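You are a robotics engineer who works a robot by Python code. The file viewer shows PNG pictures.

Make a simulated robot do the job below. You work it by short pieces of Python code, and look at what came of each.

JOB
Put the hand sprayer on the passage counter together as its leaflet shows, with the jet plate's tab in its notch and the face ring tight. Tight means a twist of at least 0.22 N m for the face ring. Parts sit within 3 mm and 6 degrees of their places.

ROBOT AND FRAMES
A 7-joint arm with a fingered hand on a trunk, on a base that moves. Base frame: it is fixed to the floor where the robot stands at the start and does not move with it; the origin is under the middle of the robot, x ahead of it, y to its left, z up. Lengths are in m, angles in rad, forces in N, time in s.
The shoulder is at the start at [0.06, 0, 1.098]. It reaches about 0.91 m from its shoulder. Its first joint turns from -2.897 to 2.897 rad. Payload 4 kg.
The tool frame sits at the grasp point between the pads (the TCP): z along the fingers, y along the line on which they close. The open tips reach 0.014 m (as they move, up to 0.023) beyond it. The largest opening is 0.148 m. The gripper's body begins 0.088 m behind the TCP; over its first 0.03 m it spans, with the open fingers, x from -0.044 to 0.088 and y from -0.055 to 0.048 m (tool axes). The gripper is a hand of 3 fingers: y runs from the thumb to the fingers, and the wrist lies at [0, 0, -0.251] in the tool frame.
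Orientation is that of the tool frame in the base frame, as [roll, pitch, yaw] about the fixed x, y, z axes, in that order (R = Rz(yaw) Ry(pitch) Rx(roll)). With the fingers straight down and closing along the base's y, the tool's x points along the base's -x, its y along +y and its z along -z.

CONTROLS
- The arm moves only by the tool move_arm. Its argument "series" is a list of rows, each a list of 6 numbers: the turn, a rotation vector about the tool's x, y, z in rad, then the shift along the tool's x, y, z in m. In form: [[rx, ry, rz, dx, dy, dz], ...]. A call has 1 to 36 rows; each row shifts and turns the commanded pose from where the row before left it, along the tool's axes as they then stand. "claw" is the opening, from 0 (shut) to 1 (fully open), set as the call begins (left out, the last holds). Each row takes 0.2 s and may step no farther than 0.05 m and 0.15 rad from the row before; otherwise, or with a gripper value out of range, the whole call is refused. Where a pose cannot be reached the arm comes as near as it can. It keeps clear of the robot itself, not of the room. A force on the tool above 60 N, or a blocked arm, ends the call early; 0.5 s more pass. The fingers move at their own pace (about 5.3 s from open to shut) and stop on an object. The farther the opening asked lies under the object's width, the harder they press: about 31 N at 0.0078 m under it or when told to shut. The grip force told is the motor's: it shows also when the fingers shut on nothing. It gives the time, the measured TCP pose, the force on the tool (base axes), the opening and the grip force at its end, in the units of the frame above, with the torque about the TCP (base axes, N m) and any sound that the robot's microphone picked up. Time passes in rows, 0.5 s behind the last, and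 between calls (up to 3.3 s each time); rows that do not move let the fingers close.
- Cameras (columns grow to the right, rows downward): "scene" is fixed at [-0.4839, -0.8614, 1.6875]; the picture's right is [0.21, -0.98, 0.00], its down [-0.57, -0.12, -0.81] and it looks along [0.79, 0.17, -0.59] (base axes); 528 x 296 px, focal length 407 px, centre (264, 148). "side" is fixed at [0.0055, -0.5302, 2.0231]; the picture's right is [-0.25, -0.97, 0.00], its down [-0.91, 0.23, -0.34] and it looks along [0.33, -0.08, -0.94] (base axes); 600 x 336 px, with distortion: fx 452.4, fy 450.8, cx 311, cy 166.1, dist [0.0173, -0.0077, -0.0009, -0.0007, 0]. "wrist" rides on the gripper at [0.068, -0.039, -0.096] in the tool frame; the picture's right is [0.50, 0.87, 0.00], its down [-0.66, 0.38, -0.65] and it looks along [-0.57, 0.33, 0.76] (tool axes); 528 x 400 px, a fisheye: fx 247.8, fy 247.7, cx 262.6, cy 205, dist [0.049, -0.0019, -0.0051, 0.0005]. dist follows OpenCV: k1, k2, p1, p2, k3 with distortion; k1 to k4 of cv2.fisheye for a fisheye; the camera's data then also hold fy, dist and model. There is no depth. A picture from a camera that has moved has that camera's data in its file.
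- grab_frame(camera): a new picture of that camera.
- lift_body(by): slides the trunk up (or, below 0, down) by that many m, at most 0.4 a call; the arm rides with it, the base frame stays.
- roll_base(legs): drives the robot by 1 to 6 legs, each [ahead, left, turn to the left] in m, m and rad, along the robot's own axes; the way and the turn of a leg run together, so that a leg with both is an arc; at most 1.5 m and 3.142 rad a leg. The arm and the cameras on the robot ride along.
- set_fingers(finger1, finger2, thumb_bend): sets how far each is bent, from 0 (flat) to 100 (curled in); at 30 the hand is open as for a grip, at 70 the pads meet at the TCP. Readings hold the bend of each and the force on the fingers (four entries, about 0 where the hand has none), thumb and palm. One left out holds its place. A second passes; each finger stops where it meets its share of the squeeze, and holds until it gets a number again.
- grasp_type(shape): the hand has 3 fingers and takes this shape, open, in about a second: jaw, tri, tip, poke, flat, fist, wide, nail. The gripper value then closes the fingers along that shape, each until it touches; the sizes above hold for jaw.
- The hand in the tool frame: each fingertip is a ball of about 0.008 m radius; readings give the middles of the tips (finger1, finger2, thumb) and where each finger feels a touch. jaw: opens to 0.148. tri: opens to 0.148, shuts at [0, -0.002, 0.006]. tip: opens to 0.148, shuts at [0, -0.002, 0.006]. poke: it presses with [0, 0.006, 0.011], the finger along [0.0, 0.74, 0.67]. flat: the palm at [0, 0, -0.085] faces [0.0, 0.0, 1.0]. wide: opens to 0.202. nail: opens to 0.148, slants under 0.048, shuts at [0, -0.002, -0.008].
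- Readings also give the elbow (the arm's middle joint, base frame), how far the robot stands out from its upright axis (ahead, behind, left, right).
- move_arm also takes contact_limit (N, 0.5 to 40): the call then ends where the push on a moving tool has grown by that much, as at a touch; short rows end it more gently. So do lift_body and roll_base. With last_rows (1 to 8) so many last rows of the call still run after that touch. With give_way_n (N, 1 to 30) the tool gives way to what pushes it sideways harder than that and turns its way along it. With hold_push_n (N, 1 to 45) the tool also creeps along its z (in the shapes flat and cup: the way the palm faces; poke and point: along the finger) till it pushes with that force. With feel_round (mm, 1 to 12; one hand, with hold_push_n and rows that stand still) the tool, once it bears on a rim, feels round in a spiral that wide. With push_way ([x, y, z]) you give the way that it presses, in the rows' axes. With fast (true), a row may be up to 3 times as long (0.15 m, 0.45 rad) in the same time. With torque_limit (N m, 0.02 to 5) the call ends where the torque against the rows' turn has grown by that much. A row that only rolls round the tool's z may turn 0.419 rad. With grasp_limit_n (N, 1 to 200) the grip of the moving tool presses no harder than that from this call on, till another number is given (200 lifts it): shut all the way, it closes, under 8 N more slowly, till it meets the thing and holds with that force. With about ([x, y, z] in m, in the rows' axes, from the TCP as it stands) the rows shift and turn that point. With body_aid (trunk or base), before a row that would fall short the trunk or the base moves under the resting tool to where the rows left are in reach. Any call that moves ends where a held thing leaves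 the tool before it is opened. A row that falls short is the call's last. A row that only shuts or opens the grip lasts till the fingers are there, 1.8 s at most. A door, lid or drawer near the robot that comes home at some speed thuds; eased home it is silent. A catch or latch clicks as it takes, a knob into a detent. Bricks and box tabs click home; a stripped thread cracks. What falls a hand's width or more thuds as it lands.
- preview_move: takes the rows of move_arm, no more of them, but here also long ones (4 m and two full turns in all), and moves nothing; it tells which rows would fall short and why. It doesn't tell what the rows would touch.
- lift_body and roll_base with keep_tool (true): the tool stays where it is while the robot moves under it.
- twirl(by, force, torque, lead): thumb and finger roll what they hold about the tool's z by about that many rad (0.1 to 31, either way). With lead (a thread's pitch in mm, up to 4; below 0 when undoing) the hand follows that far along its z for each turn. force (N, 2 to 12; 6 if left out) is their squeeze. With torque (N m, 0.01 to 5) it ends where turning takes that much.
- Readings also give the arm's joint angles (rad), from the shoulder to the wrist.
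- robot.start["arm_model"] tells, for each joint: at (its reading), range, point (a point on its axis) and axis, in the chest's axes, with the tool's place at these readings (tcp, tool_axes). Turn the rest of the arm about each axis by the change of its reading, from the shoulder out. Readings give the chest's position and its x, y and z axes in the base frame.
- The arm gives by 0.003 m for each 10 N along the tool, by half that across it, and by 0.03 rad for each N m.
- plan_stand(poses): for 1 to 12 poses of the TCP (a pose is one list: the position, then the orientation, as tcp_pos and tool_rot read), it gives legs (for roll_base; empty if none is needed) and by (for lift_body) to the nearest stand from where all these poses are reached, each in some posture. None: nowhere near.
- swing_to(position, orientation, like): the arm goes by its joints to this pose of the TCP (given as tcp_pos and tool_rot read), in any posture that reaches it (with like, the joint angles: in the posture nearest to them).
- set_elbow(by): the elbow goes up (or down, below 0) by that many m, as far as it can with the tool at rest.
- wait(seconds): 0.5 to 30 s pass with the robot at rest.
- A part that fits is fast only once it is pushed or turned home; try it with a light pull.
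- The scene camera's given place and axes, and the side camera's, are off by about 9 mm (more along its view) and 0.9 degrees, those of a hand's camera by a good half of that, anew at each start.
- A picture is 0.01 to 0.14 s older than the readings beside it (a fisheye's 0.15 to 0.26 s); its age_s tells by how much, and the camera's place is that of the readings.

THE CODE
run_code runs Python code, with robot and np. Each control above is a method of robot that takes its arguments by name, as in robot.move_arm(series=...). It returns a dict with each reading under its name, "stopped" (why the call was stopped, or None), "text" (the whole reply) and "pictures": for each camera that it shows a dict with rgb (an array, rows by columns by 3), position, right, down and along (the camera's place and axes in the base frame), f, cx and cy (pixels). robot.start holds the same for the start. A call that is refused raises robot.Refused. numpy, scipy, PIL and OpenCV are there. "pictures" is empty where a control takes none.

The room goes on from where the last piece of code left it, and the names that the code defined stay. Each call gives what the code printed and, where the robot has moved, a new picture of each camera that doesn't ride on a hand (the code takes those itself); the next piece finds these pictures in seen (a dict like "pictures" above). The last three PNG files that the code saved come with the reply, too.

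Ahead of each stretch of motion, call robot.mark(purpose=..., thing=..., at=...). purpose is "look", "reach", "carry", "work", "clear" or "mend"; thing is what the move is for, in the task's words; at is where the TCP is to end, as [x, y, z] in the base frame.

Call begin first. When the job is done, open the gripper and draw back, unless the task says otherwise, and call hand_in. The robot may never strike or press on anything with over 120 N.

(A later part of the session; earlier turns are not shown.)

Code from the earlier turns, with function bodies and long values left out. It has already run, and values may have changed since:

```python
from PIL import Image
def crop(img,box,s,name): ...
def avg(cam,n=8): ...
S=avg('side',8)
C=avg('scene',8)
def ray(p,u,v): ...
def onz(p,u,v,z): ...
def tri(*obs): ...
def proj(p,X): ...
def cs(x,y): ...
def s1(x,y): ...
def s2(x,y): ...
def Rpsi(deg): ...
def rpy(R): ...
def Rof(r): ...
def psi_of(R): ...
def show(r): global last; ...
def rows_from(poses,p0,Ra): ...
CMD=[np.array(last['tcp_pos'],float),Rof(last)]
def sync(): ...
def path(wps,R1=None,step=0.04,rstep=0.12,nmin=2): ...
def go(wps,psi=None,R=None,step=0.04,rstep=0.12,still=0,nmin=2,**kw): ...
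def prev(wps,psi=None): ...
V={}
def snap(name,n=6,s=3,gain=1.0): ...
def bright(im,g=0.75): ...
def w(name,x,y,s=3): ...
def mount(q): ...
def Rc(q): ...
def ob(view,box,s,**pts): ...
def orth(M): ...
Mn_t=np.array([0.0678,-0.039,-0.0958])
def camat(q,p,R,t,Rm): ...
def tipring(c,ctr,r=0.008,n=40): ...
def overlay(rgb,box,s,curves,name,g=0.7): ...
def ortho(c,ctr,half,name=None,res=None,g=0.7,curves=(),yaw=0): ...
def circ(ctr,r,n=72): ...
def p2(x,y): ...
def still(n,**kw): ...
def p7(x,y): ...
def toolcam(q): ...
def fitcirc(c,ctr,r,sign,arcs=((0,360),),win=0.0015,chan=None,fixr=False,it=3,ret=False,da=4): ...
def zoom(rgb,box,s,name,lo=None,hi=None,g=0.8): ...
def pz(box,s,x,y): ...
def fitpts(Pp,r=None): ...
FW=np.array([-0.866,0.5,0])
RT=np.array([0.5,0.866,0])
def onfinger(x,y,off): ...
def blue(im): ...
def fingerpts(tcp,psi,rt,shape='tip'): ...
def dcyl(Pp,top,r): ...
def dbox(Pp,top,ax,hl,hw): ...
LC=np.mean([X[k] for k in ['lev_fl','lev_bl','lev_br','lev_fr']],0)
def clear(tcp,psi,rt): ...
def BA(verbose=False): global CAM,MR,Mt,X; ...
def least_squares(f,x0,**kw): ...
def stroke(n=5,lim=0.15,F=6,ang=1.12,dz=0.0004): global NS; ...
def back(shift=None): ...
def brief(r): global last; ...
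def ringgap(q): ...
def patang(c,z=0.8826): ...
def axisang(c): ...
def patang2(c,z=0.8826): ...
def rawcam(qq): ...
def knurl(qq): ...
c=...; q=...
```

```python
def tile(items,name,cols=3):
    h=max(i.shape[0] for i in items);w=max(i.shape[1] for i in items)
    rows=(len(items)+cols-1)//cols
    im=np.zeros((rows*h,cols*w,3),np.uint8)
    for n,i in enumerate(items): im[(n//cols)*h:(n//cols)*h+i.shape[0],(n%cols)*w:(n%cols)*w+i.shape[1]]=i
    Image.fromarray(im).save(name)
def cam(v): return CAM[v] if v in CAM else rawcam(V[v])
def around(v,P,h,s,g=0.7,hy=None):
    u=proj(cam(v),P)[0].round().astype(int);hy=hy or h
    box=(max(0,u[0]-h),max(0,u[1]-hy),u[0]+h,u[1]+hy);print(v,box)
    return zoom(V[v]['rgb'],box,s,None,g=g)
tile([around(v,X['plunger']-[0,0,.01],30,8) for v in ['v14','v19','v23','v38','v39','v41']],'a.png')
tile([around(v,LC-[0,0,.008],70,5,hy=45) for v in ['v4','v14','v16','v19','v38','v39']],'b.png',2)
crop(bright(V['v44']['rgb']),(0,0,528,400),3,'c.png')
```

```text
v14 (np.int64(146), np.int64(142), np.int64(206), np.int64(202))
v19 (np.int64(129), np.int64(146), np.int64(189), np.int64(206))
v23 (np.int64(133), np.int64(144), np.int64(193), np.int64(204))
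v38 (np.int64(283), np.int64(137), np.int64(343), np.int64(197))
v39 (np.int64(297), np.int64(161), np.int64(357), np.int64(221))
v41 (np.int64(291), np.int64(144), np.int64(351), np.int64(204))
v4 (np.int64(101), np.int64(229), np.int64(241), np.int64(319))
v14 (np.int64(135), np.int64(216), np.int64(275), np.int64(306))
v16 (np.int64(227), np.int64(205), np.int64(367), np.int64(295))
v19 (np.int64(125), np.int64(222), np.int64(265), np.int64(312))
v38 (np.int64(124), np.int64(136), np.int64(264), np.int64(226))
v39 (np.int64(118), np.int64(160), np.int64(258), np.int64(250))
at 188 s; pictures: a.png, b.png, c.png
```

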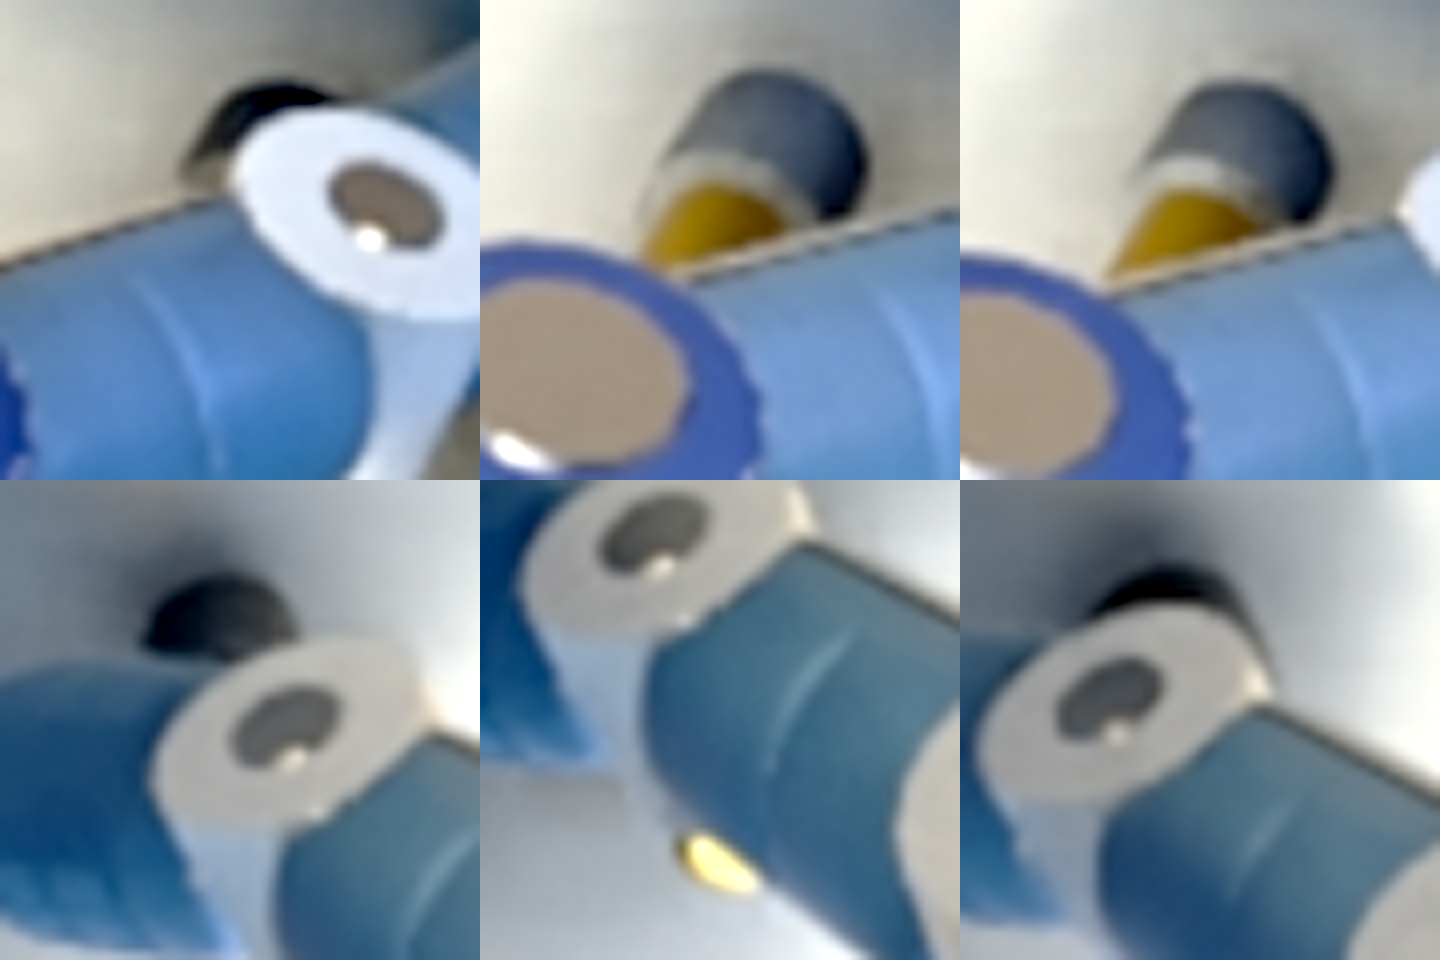

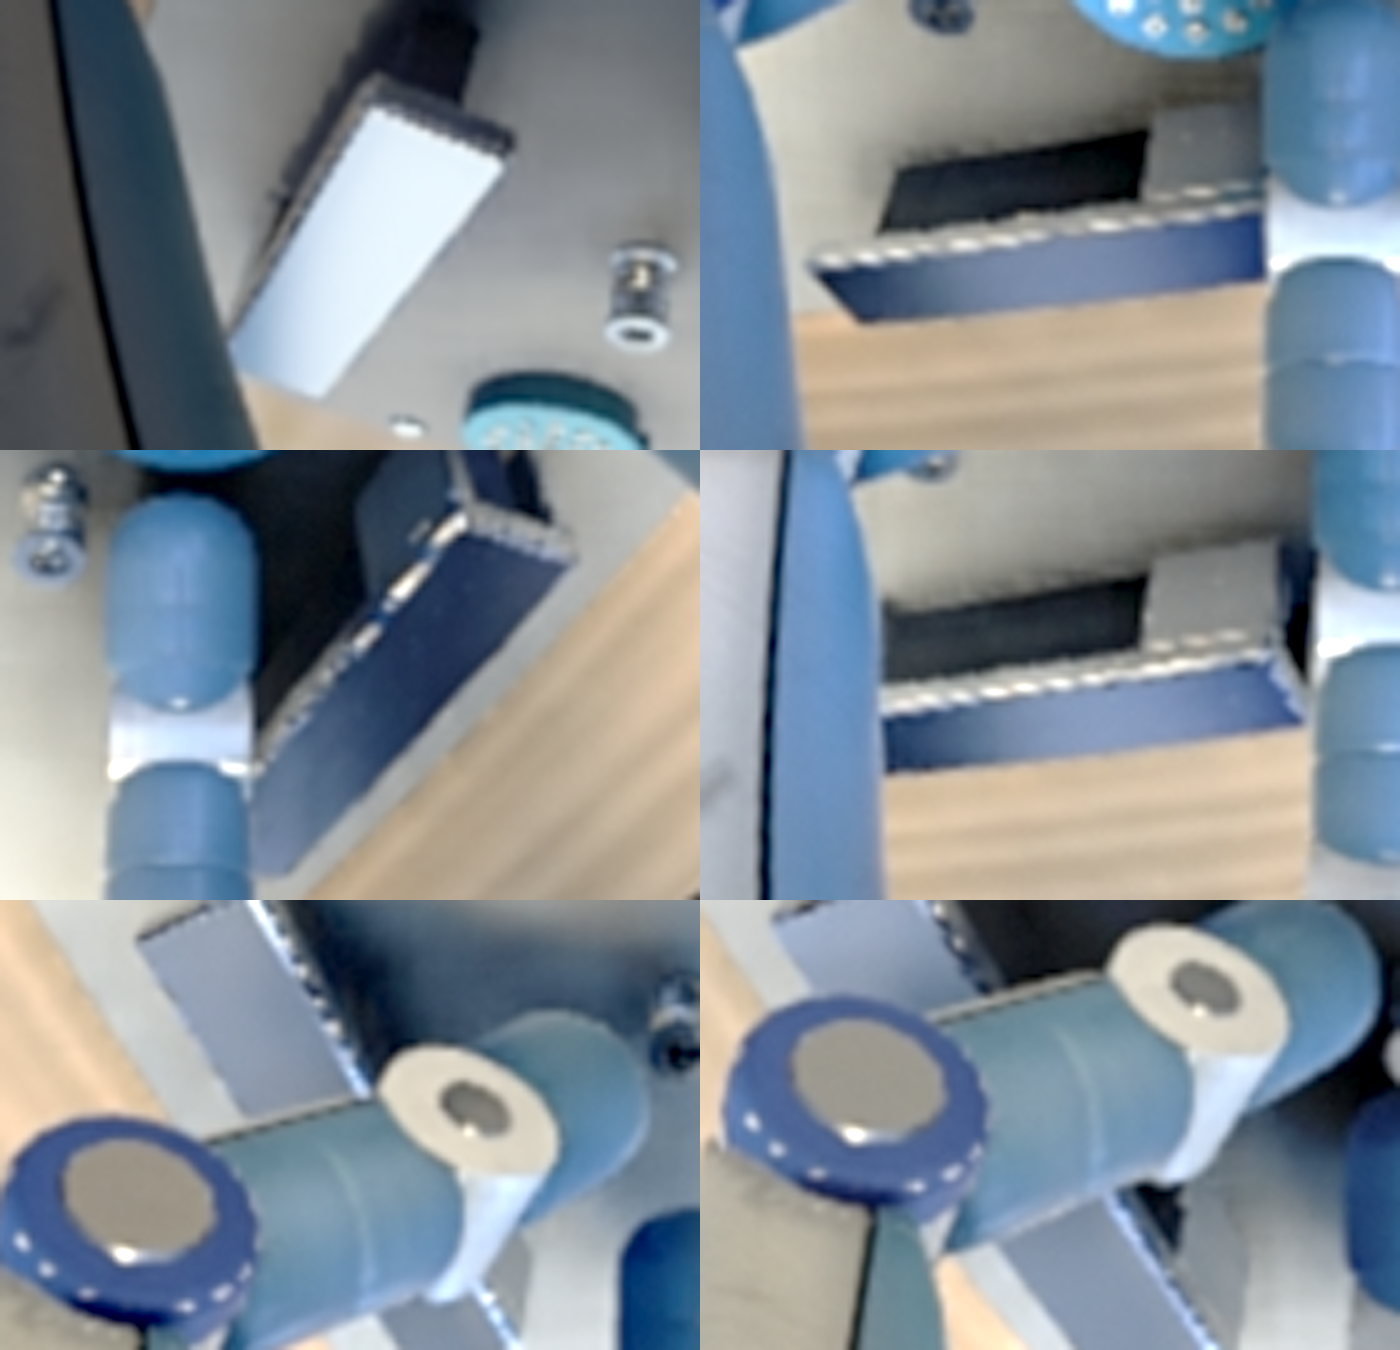

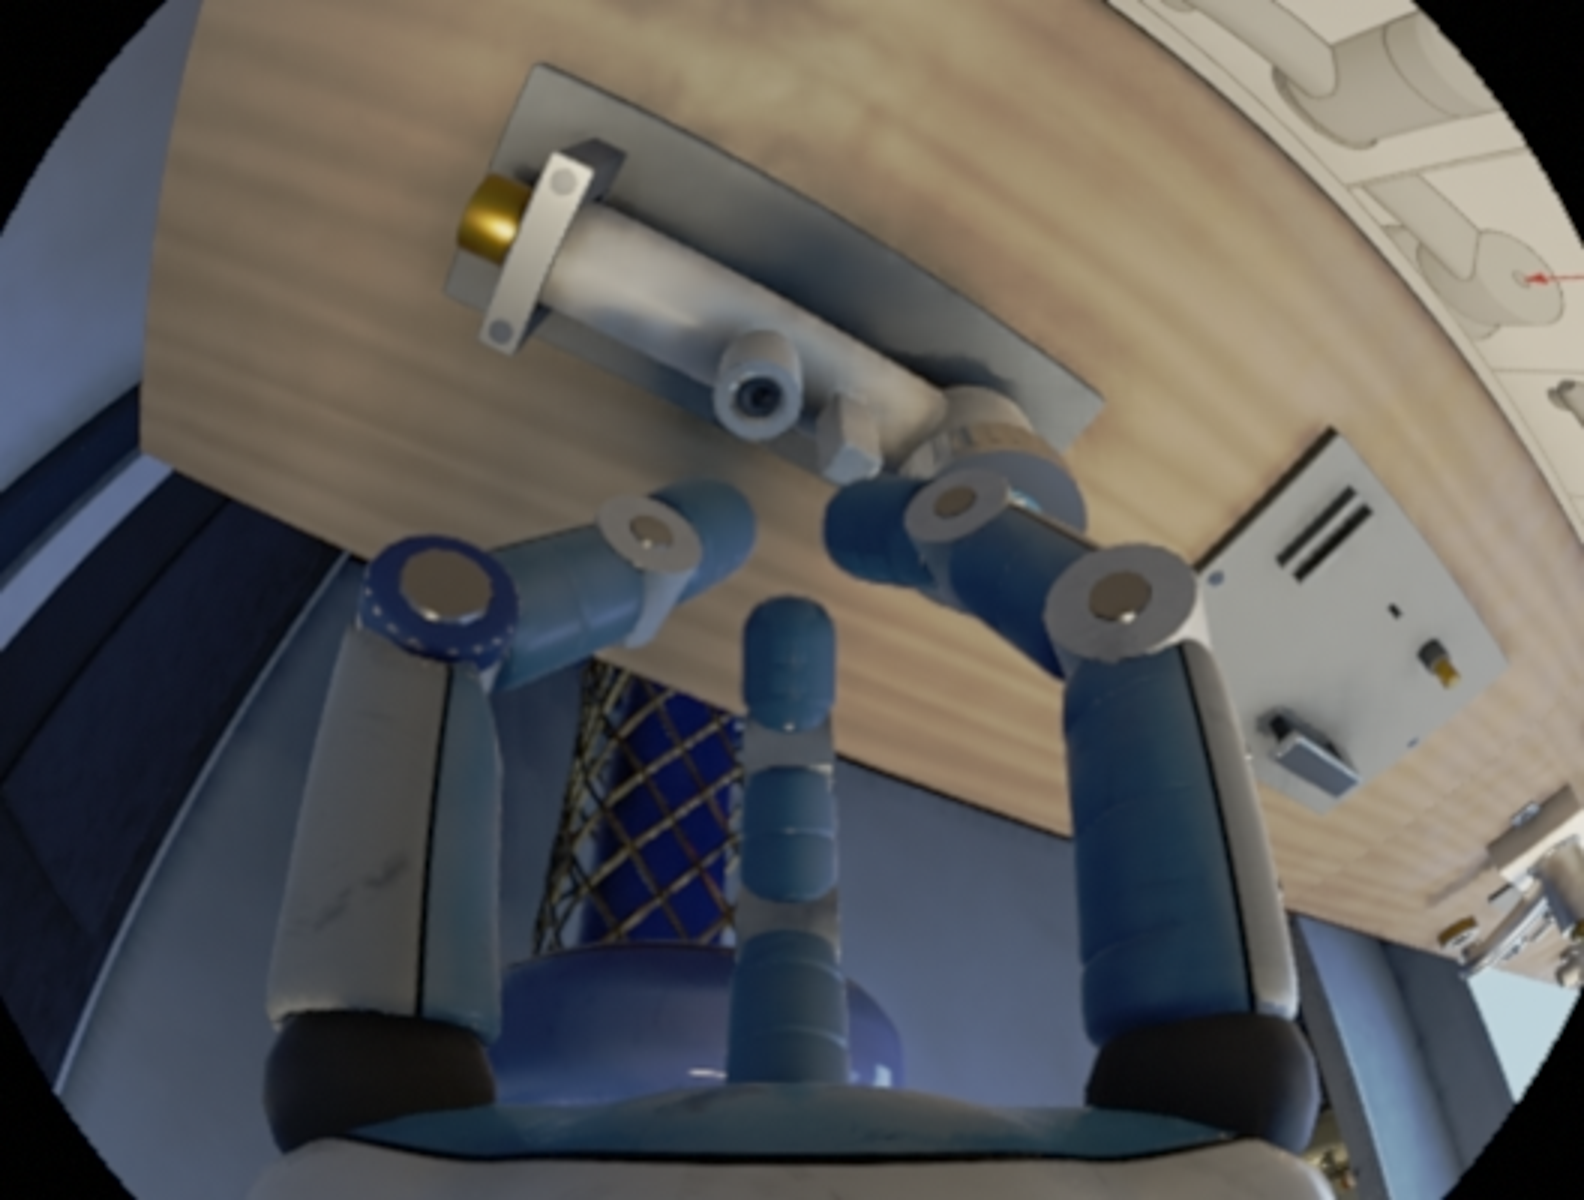

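```python
tile([around(v,X['plunger']-[0,0,.01],20,12) for v in ['v2','v3','v4','v12','v15','v17','v42','v43','v44']],'a.png')
```

```text
v2 (np.int64(267), np.int64(179), np.int64(307), np.int64(219))
v3 (np.int64(238), np.int64(256), np.int64(278), np.int64(296))
v4 (np.int64(237), np.int64(291), np.int64(277), np.int64(331))
v12 (np.int64(173), np.int64(117), np.int64(213), np.int64(157))
v15 (np.int64(177), np.int64(150), np.int64(217), np.int64(190))
v17 (np.int64(181), np.int64(219), np.int64(221), np.int64(259))
v42 (np.int64(466), np.int64(220), np.int64(506), np.int64(260))
v43 (np.int64(470), np.int64(225), np.int64(510), np.int64(265))
v44 (np.int64(459), np.int64(201), np.int64(499), np.int64(241))
at 188 s; pictures: a.png
```

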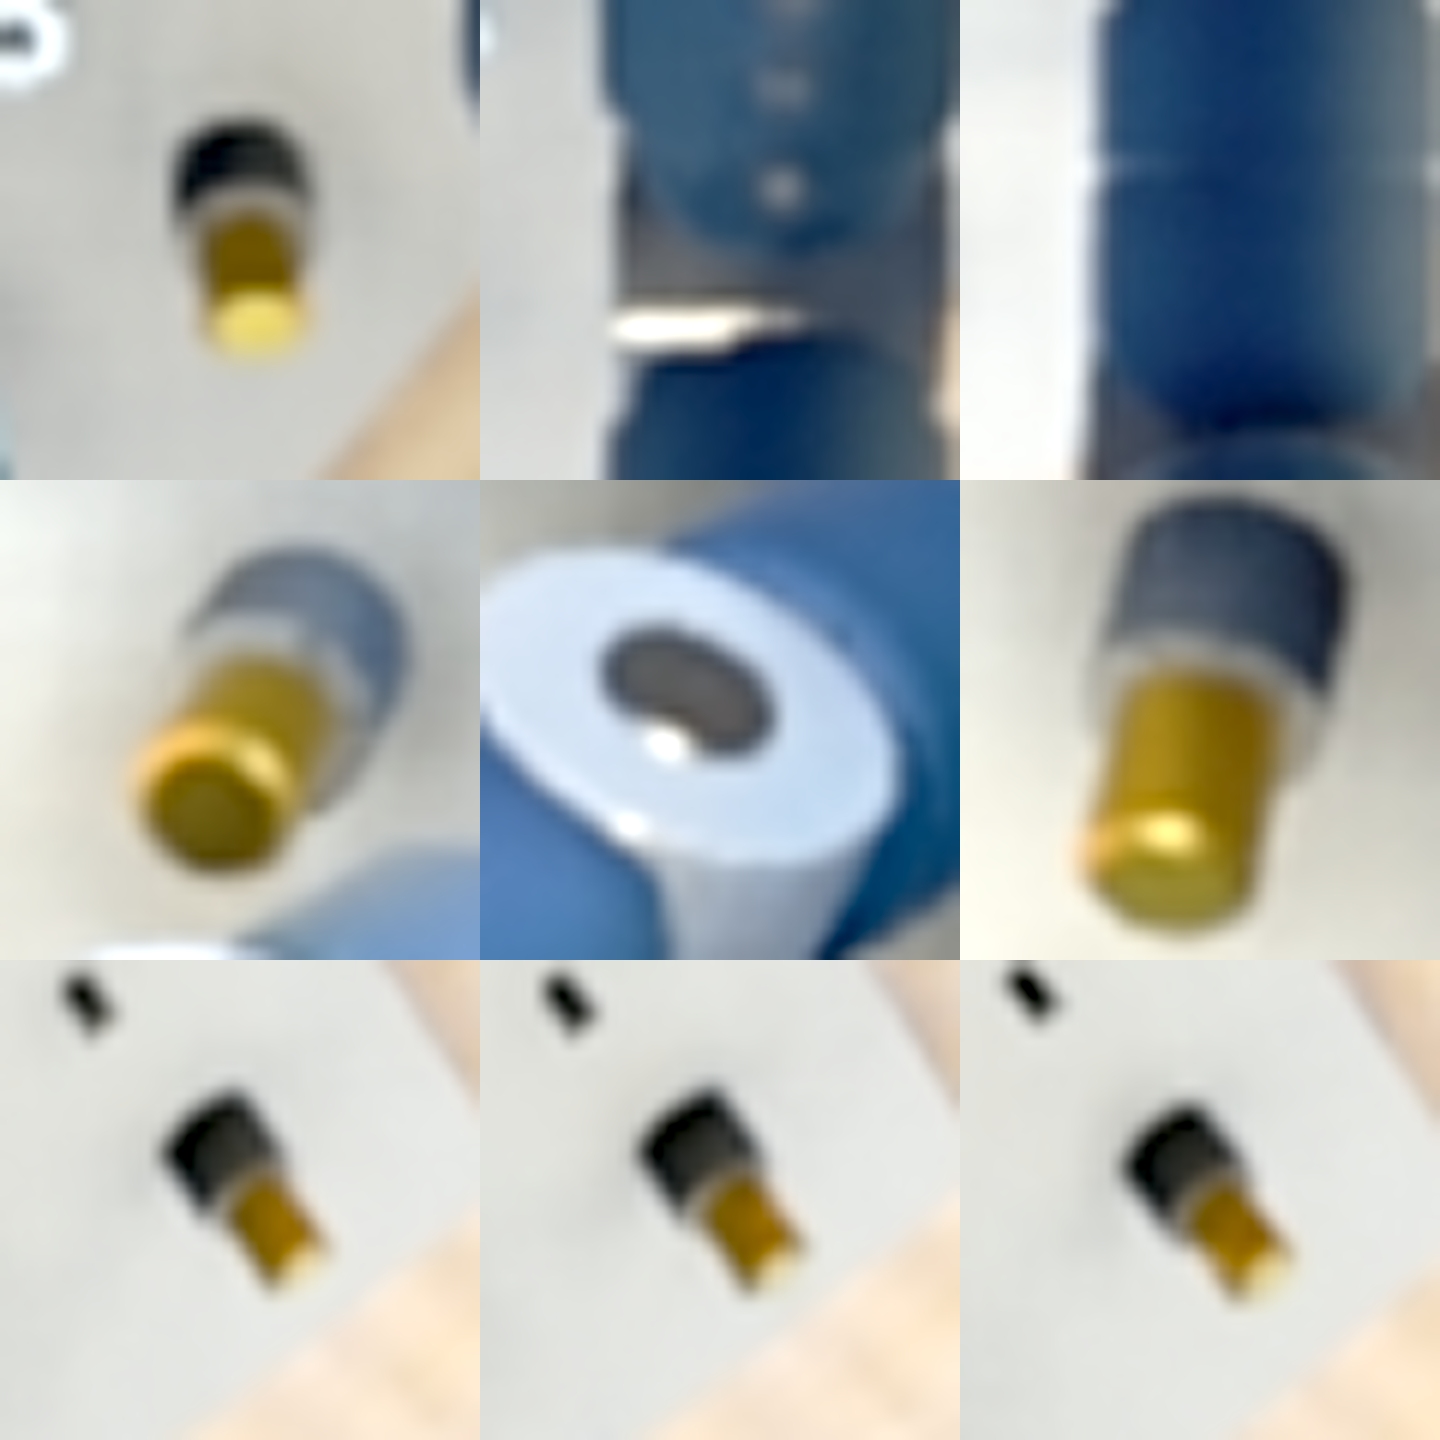

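```python
P=X['plunger'].copy();print(P,clear([P[0],P[1],.8523],-203,19))
tgt=[P[0],P[1],0.872]
wps=[[0.53,-0.41,0.925],[P[0]+0.003,P[1]+0.012,0.892],tgt]
prev(wps,-203)
robot.mark(purpose='reach',thing='plunger',at=[float(P[0]),float(P[1]),0.8523])
QUIET=False
r=go(wps,psi=-203,claw=0.020/0.1482,still=1)
q=snap('v45')
```

```text
[ 0.49522629 -0.5696038   0.85013506] [ 5.499582   12.96876361 27.38572499]
11 every row is in reach
fingertips at the last pose, as now bent (base frame): [[0.504, -0.581, 0.867], [0.478, -0.572, 0.867], [0.501, -0.555, 0.867]]
clock: 191.1 | tcp_pos: [0.4933, -0.5704, 0.8725] | tool_rot: [-3.14, 0.003, -0.403] | contact_force: [-0.1, 0.1, 0.1] | moment: [-0.03, -0.01, 0.01] | finger_gap: 0.0207 | finger_force: 0.1 | finger forces: [0.1, 0.1, 0.0, 0.0, 0.1, 0.0] | fingertips: [[0.0148, 0.0093, 0.0059], [-0.0163, 0.0089, 0.006], [-0.0001, -0.0177, 0.0054]] | psi 156.9
  meas-cmd mm [-1.9 -0.8  0.5] rot [ 0.0026  0.0021 -0.0016]
at 191 s; pictures: scene, side, w.png
```

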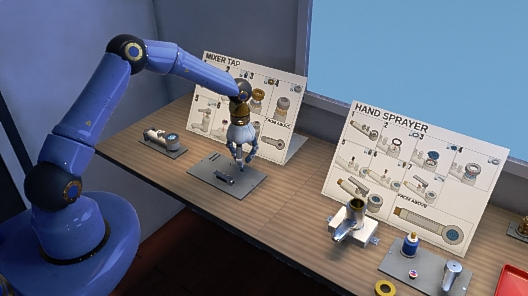

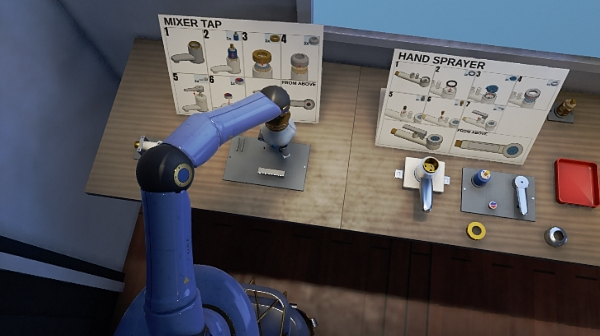

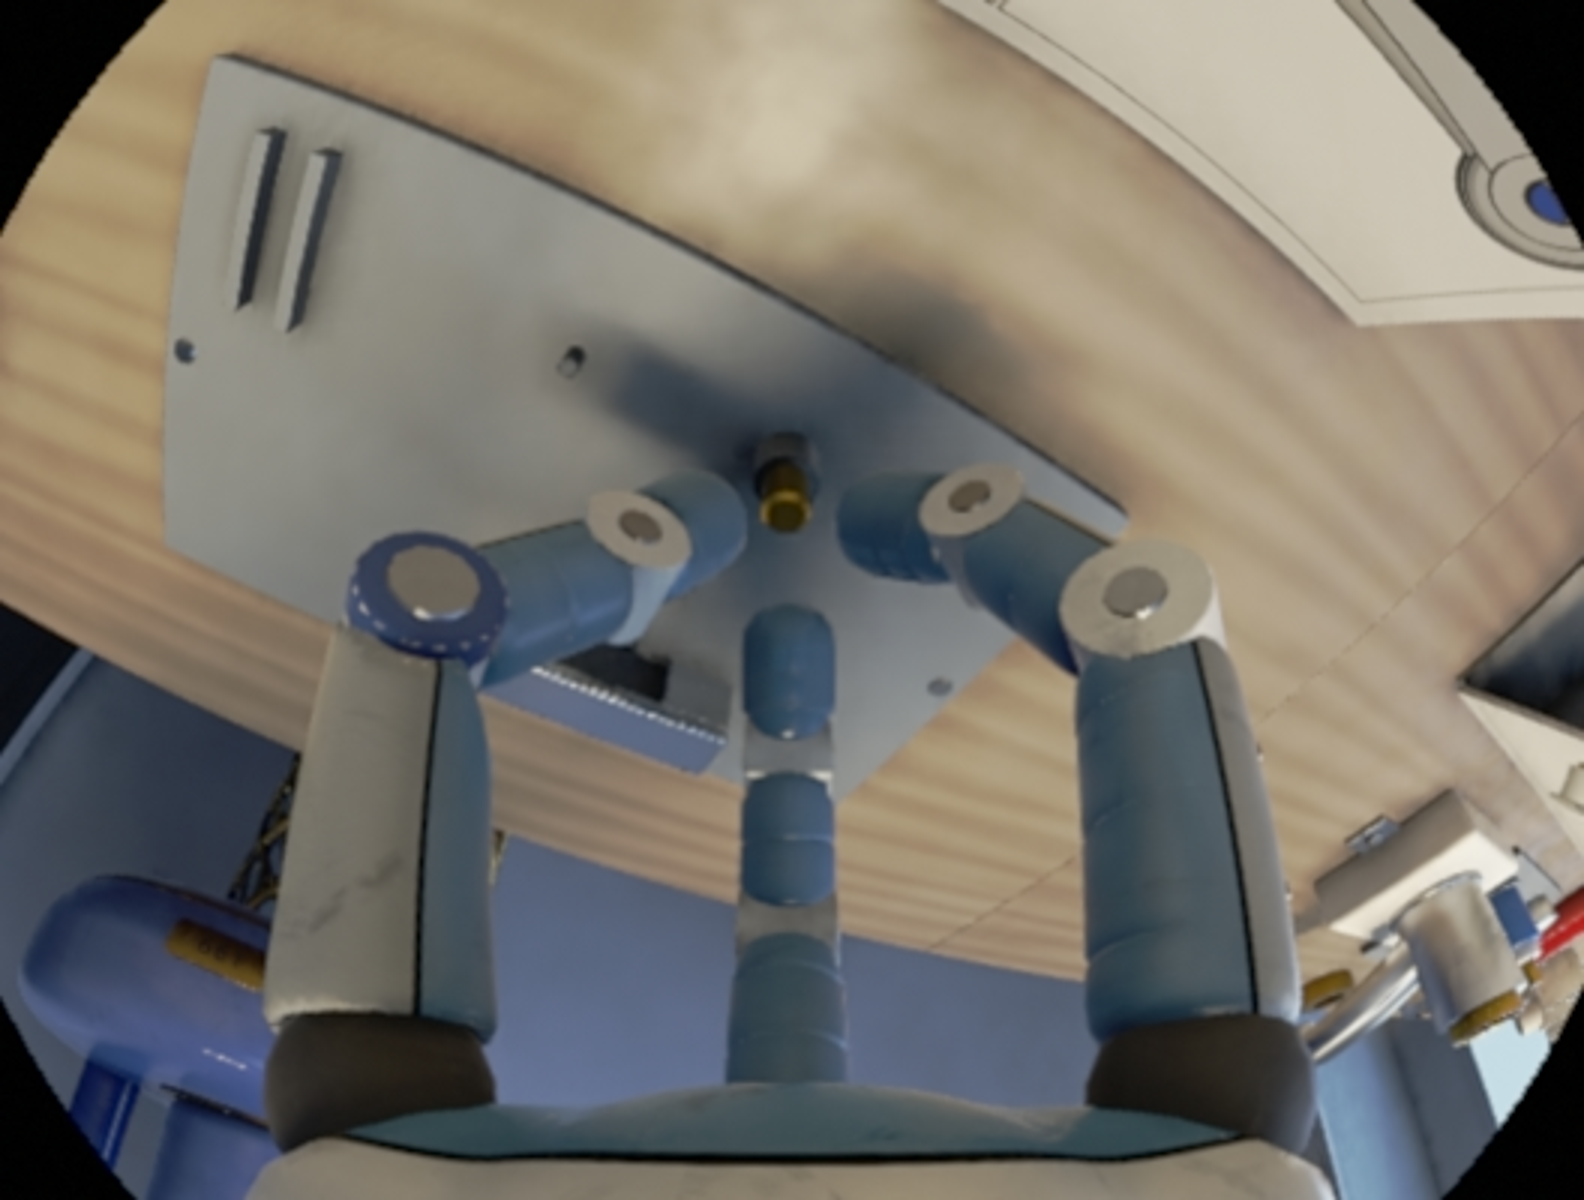

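```python
q=V['v45'];c=rawcam(q)
for k in ['mat_bl','mat_fl','scr_l','scr_r','plunger','lev_fr','lev_br','mat_br']: print(k,((proj(c,X[k])[0]+.5)*3).round())
P=X['plunger']
overlay(q['rgb'],(235,135,290,190),16,[proj(c,circ(P,.0038)),proj(c,circ(P-[0,0,.001],.0048)),proj(c,circ([P[0],P[1],.837],.0068)),proj(c,circ([P[0],P[1],.827],.0068))],'a.png',g=0.5)
zoom(q['rgb'],(235,135,290,190),16,'b.png',g=0.6)
zoom(q['rgb'],(155,205,255,270),12,'c.png',g=0.6)
print(c['tcp'] if 'tcp' in c else None, q['position']-q['R']@Mn_t)
```

```text
mat_bl [218.  51.]
mat_fl [168. 540.]
scr_l [186. 348.]
scr_r [942. 685.]
plunger [790. 509.]
lev_fr [703. 771.]
lev_br [731. 740.]
mat_br [1132.  516.]
[ 0.49386607 -0.5699664   0.87277092] [ 0.49443213 -0.5695328   0.87304184]
at 191 s; pictures: a.png, b.png, c.png
```

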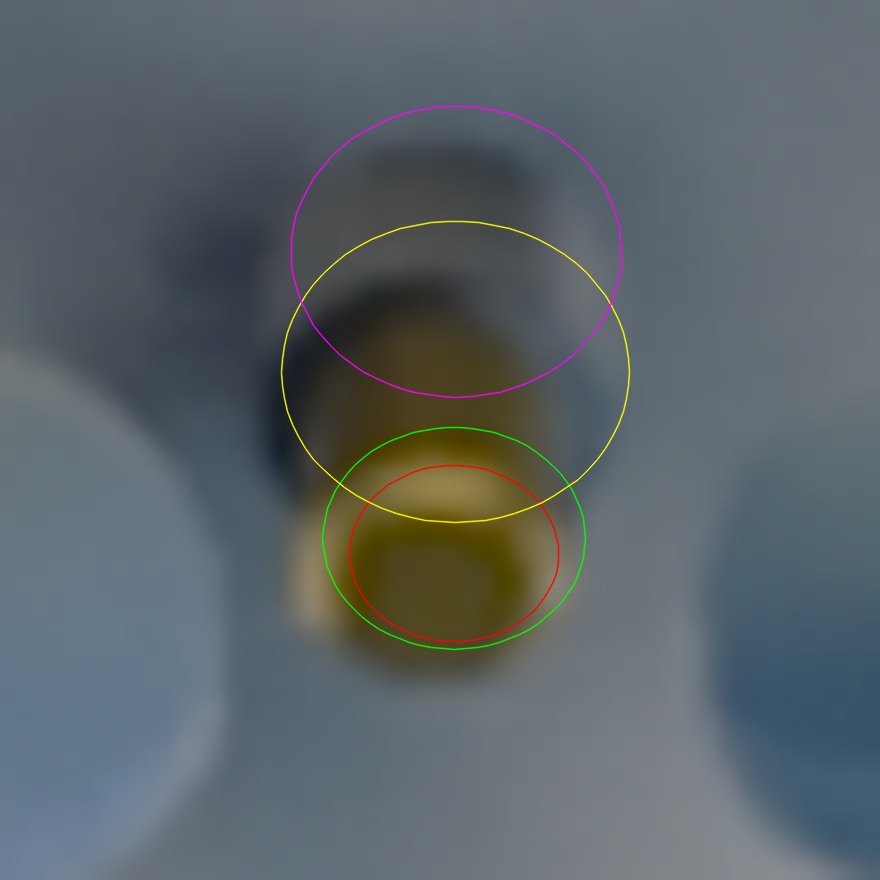

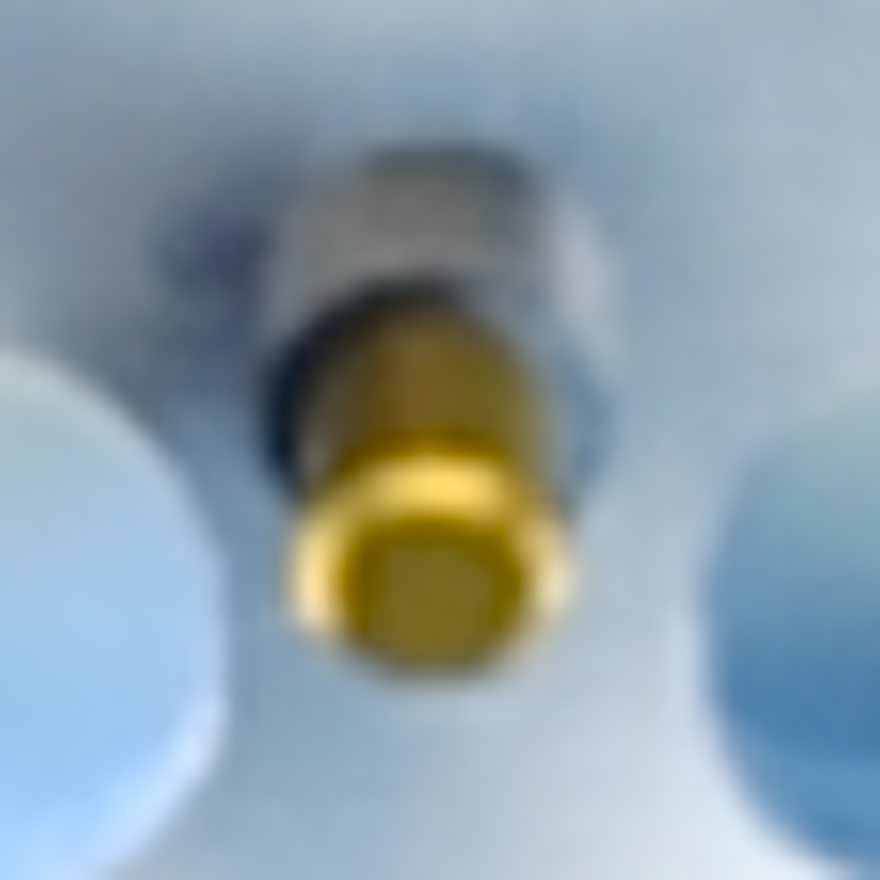

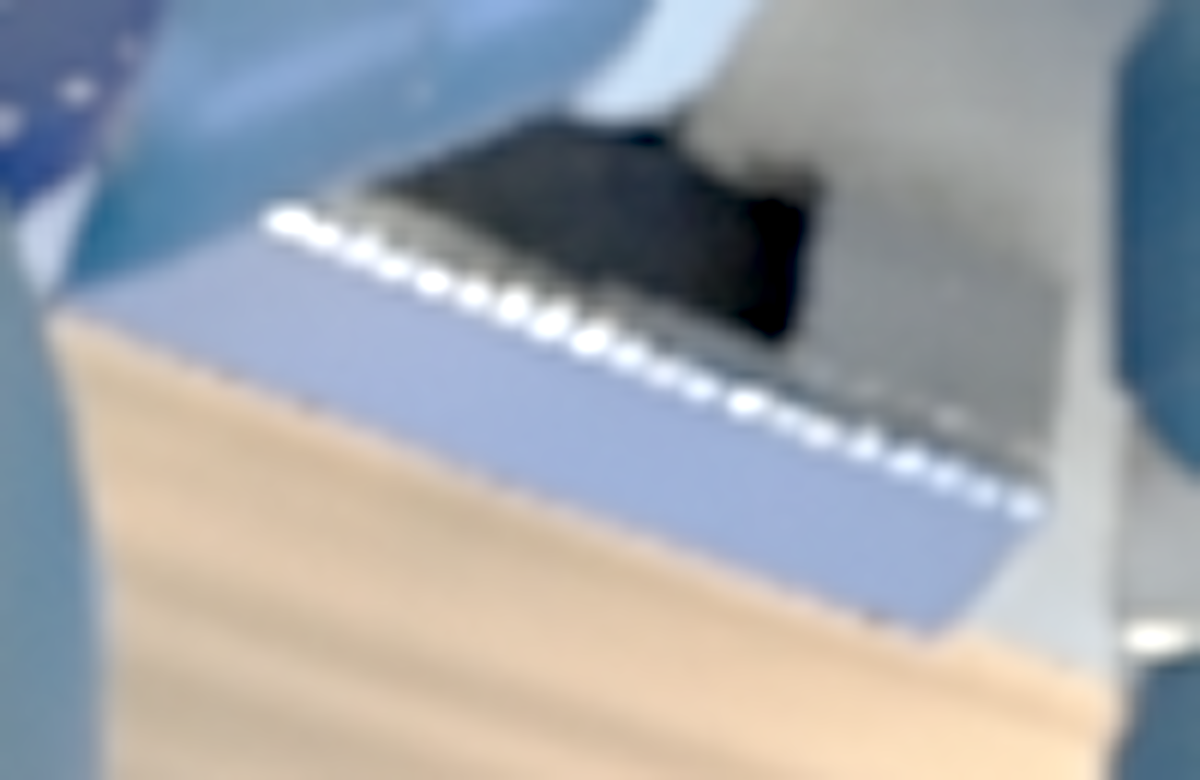

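```python
ob('v45',(0,0),3,mat_bl=(216,56),mat_fl=(163,545),scr_l=(184,351),scr_r=(939,687))
ob('v45',(235,135),16,plunger=(432,597))
ob('v45',(155,205),12,lev_fr=(935,642),lev_br=(1048,510))
BA()
c=CAM['v45'];print(c['tcp'],CMD[0],X['plunger'],'tool',(c['R'].T@(X['plunger']-c['tcp'])*1e3).round(1),FW,RT)
print([ (k,X[k].round(4)) for k in X if k.startswith('lev')])
```

```text
cost 314 716 mount [ 0.2 -1.  -4.   4.6  2.3 -7.6]
  res v45 mat_fl [ 1.  -0.4]
[ 0.49478381 -0.57056082  0.87240412] [ 0.49522629 -0.5696038   0.872     ] [ 0.49506387 -0.56966535  0.85020977] tool [-0.  -0.9 22.2] [-0.866  0.5    0.   ] [0.5   0.866 0.   ]
[('lev_fl', array([ 0.4394, -0.489 ,  0.8505])), ('lev_bl', array([ 0.4542, -0.4955,  0.8493])), ('lev_fr', array([ 0.4105, -0.5568,  0.8506])), ('lev_br', array([ 0.425 , -0.5635,  0.8505]))]
at 191 s; pictures: none, as the robot has not moved
```

```python
robot.mark(purpose='reach',thing='plunger',at=[0.4957,-0.5692,0.8520])
r=go([0.4957,-0.5692,0.8520],psi=-203,contact_limit=3,step=0.008)
q=snap('v46')
zoom(q['rgb'],(225,145,305,225),12,'a.png',g=0.6)
```

```text
clock: 192.3 | tcp_pos: [0.4947, -0.5699, 0.8527] | tool_rot: [3.141, 0.003, -0.403] | contact_force: [-0.1, 0.7, 0.2] | moment: [-0.02, -0.02, -0.05] | finger_gap: 0.0207 | finger_force: 0.0 | finger forces: [0.1, 0.1, 0.0, 0.1, 0.1, 0.0] | fingertips: [[0.0148, 0.0093, 0.0059], [-0.0163, 0.0089, 0.006], [-0.0001, -0.0177, 0.0054]] | psi 156.9
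  meas-cmd mm [-1.  -0.7  0.7] rot [ 0.0006  0.003  -0.0016]
at 192 s; pictures: scene, side, w.png, a.png
```

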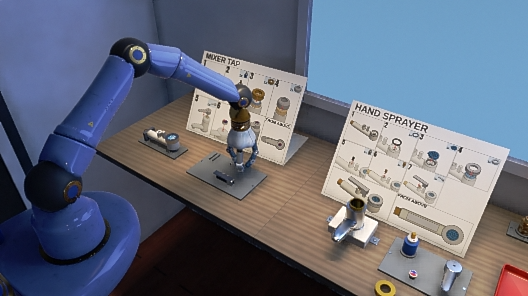

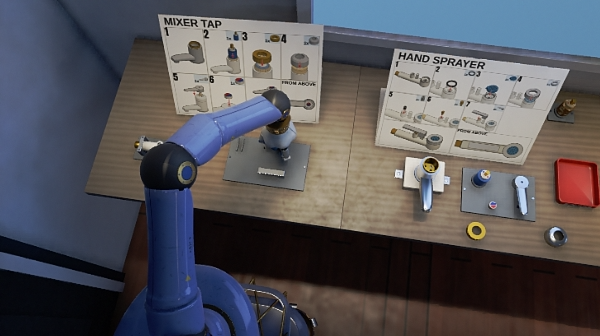

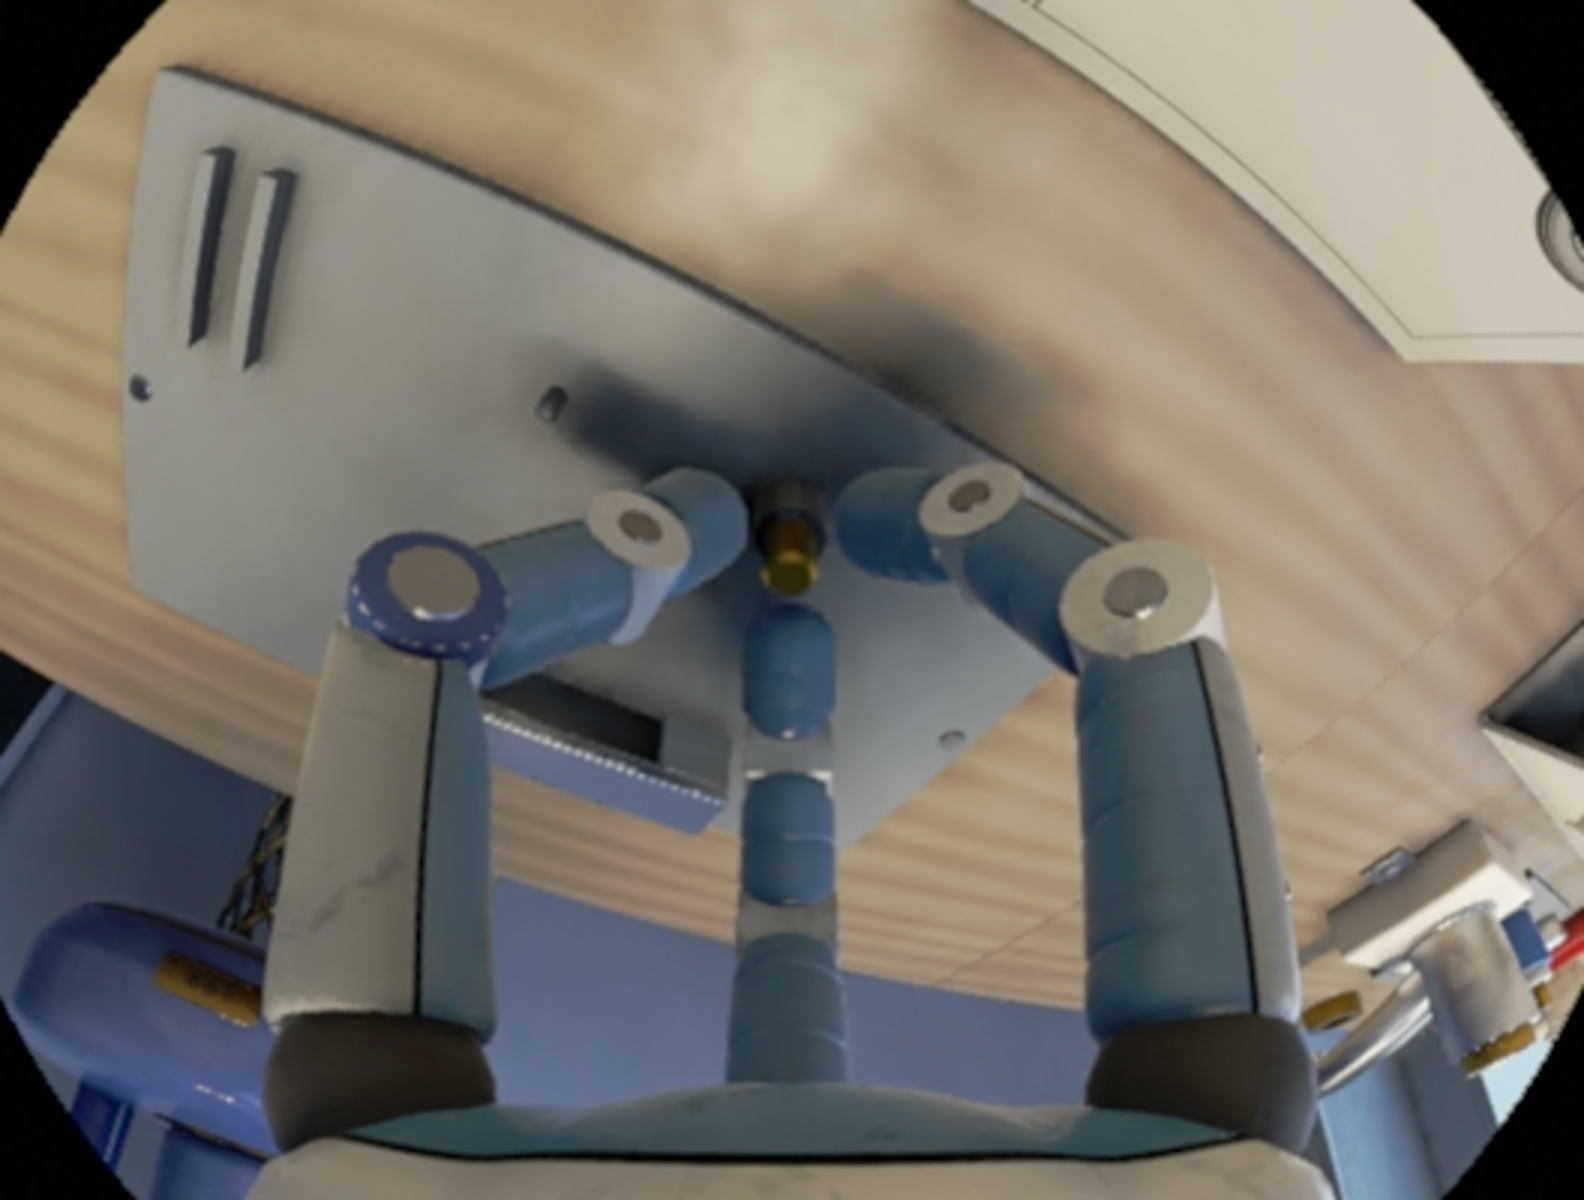

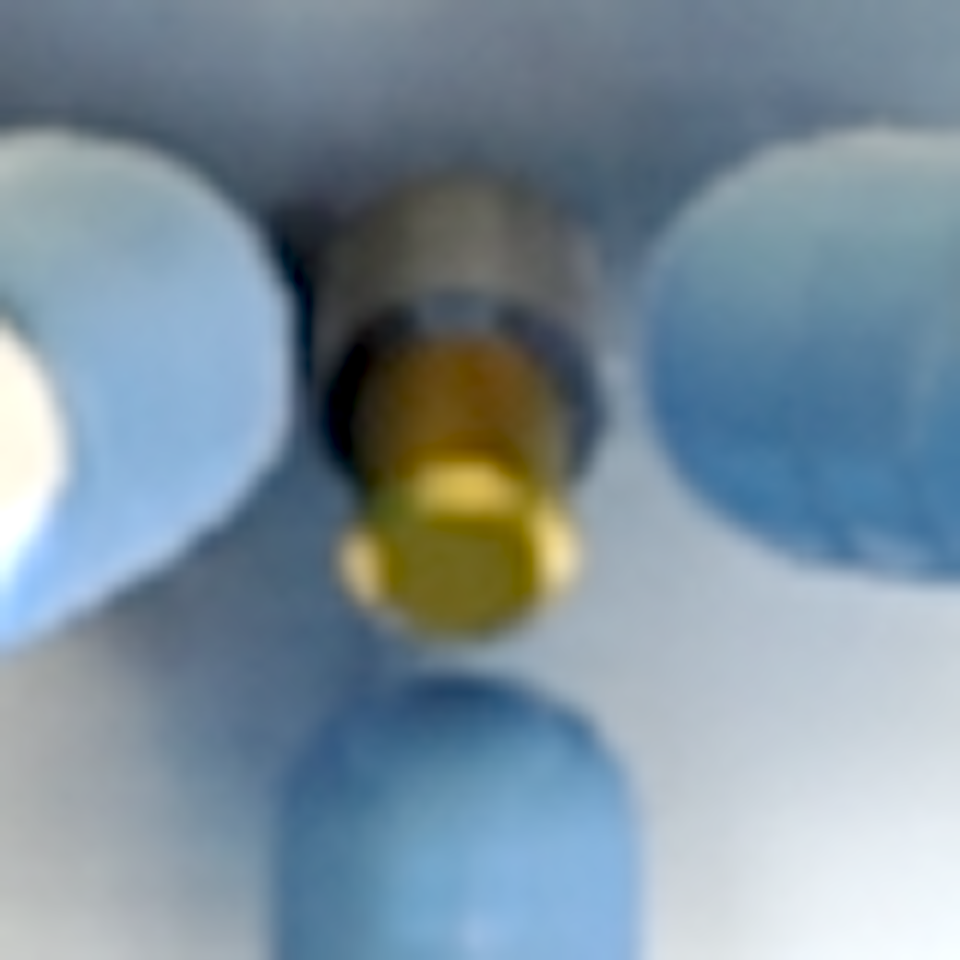

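```python
tc=toolcam(V['v46'])
u=pz((225,145),12,458,577)
for z in (.001,.002,.003): print(z,(onz(tc,*u,z)*1e3).round(1))
r=still(5,claw=0.0,grasp_limit_n=5)
q=snap('v47')
zoom(q['rgb'],(225,145,305,225),12,'a.png',g=0.6)
```

```text
0.001 [ 0.8 -0.6  1. ]
0.002 [ 0.1 -0.2  2. ]
0.003 [-0.6  0.2  3. ]
clock: 194.2 | tcp_pos: [0.4946, -0.5699, 0.8529] | tool_rot: [3.141, 0.003, -0.403] | contact_force: [0.3, -0.2, -0.2] | mean force: [0.0, 0.06, -0.06] | moment: [0.0, 0.02, 0.0] | finger_gap: 0.0067 | finger_force: 5.1 | finger forces: [3.9, 4.7, 0.0, 0.0, 4.3, 0.1] | fingertips: [[0.0093, 0.005, 0.005], [-0.009, 0.005, 0.0054], [-0.0001, -0.0118, 0.0051]] | touch: [[0.0046, 0.0017, 0.0063], [-0.0037, 0.0018, 0.0056], [0.0005, -0.0055, 0.0043]] | psi 156.9
at 194 s; pictures: scene, side, w.png, a.png
```

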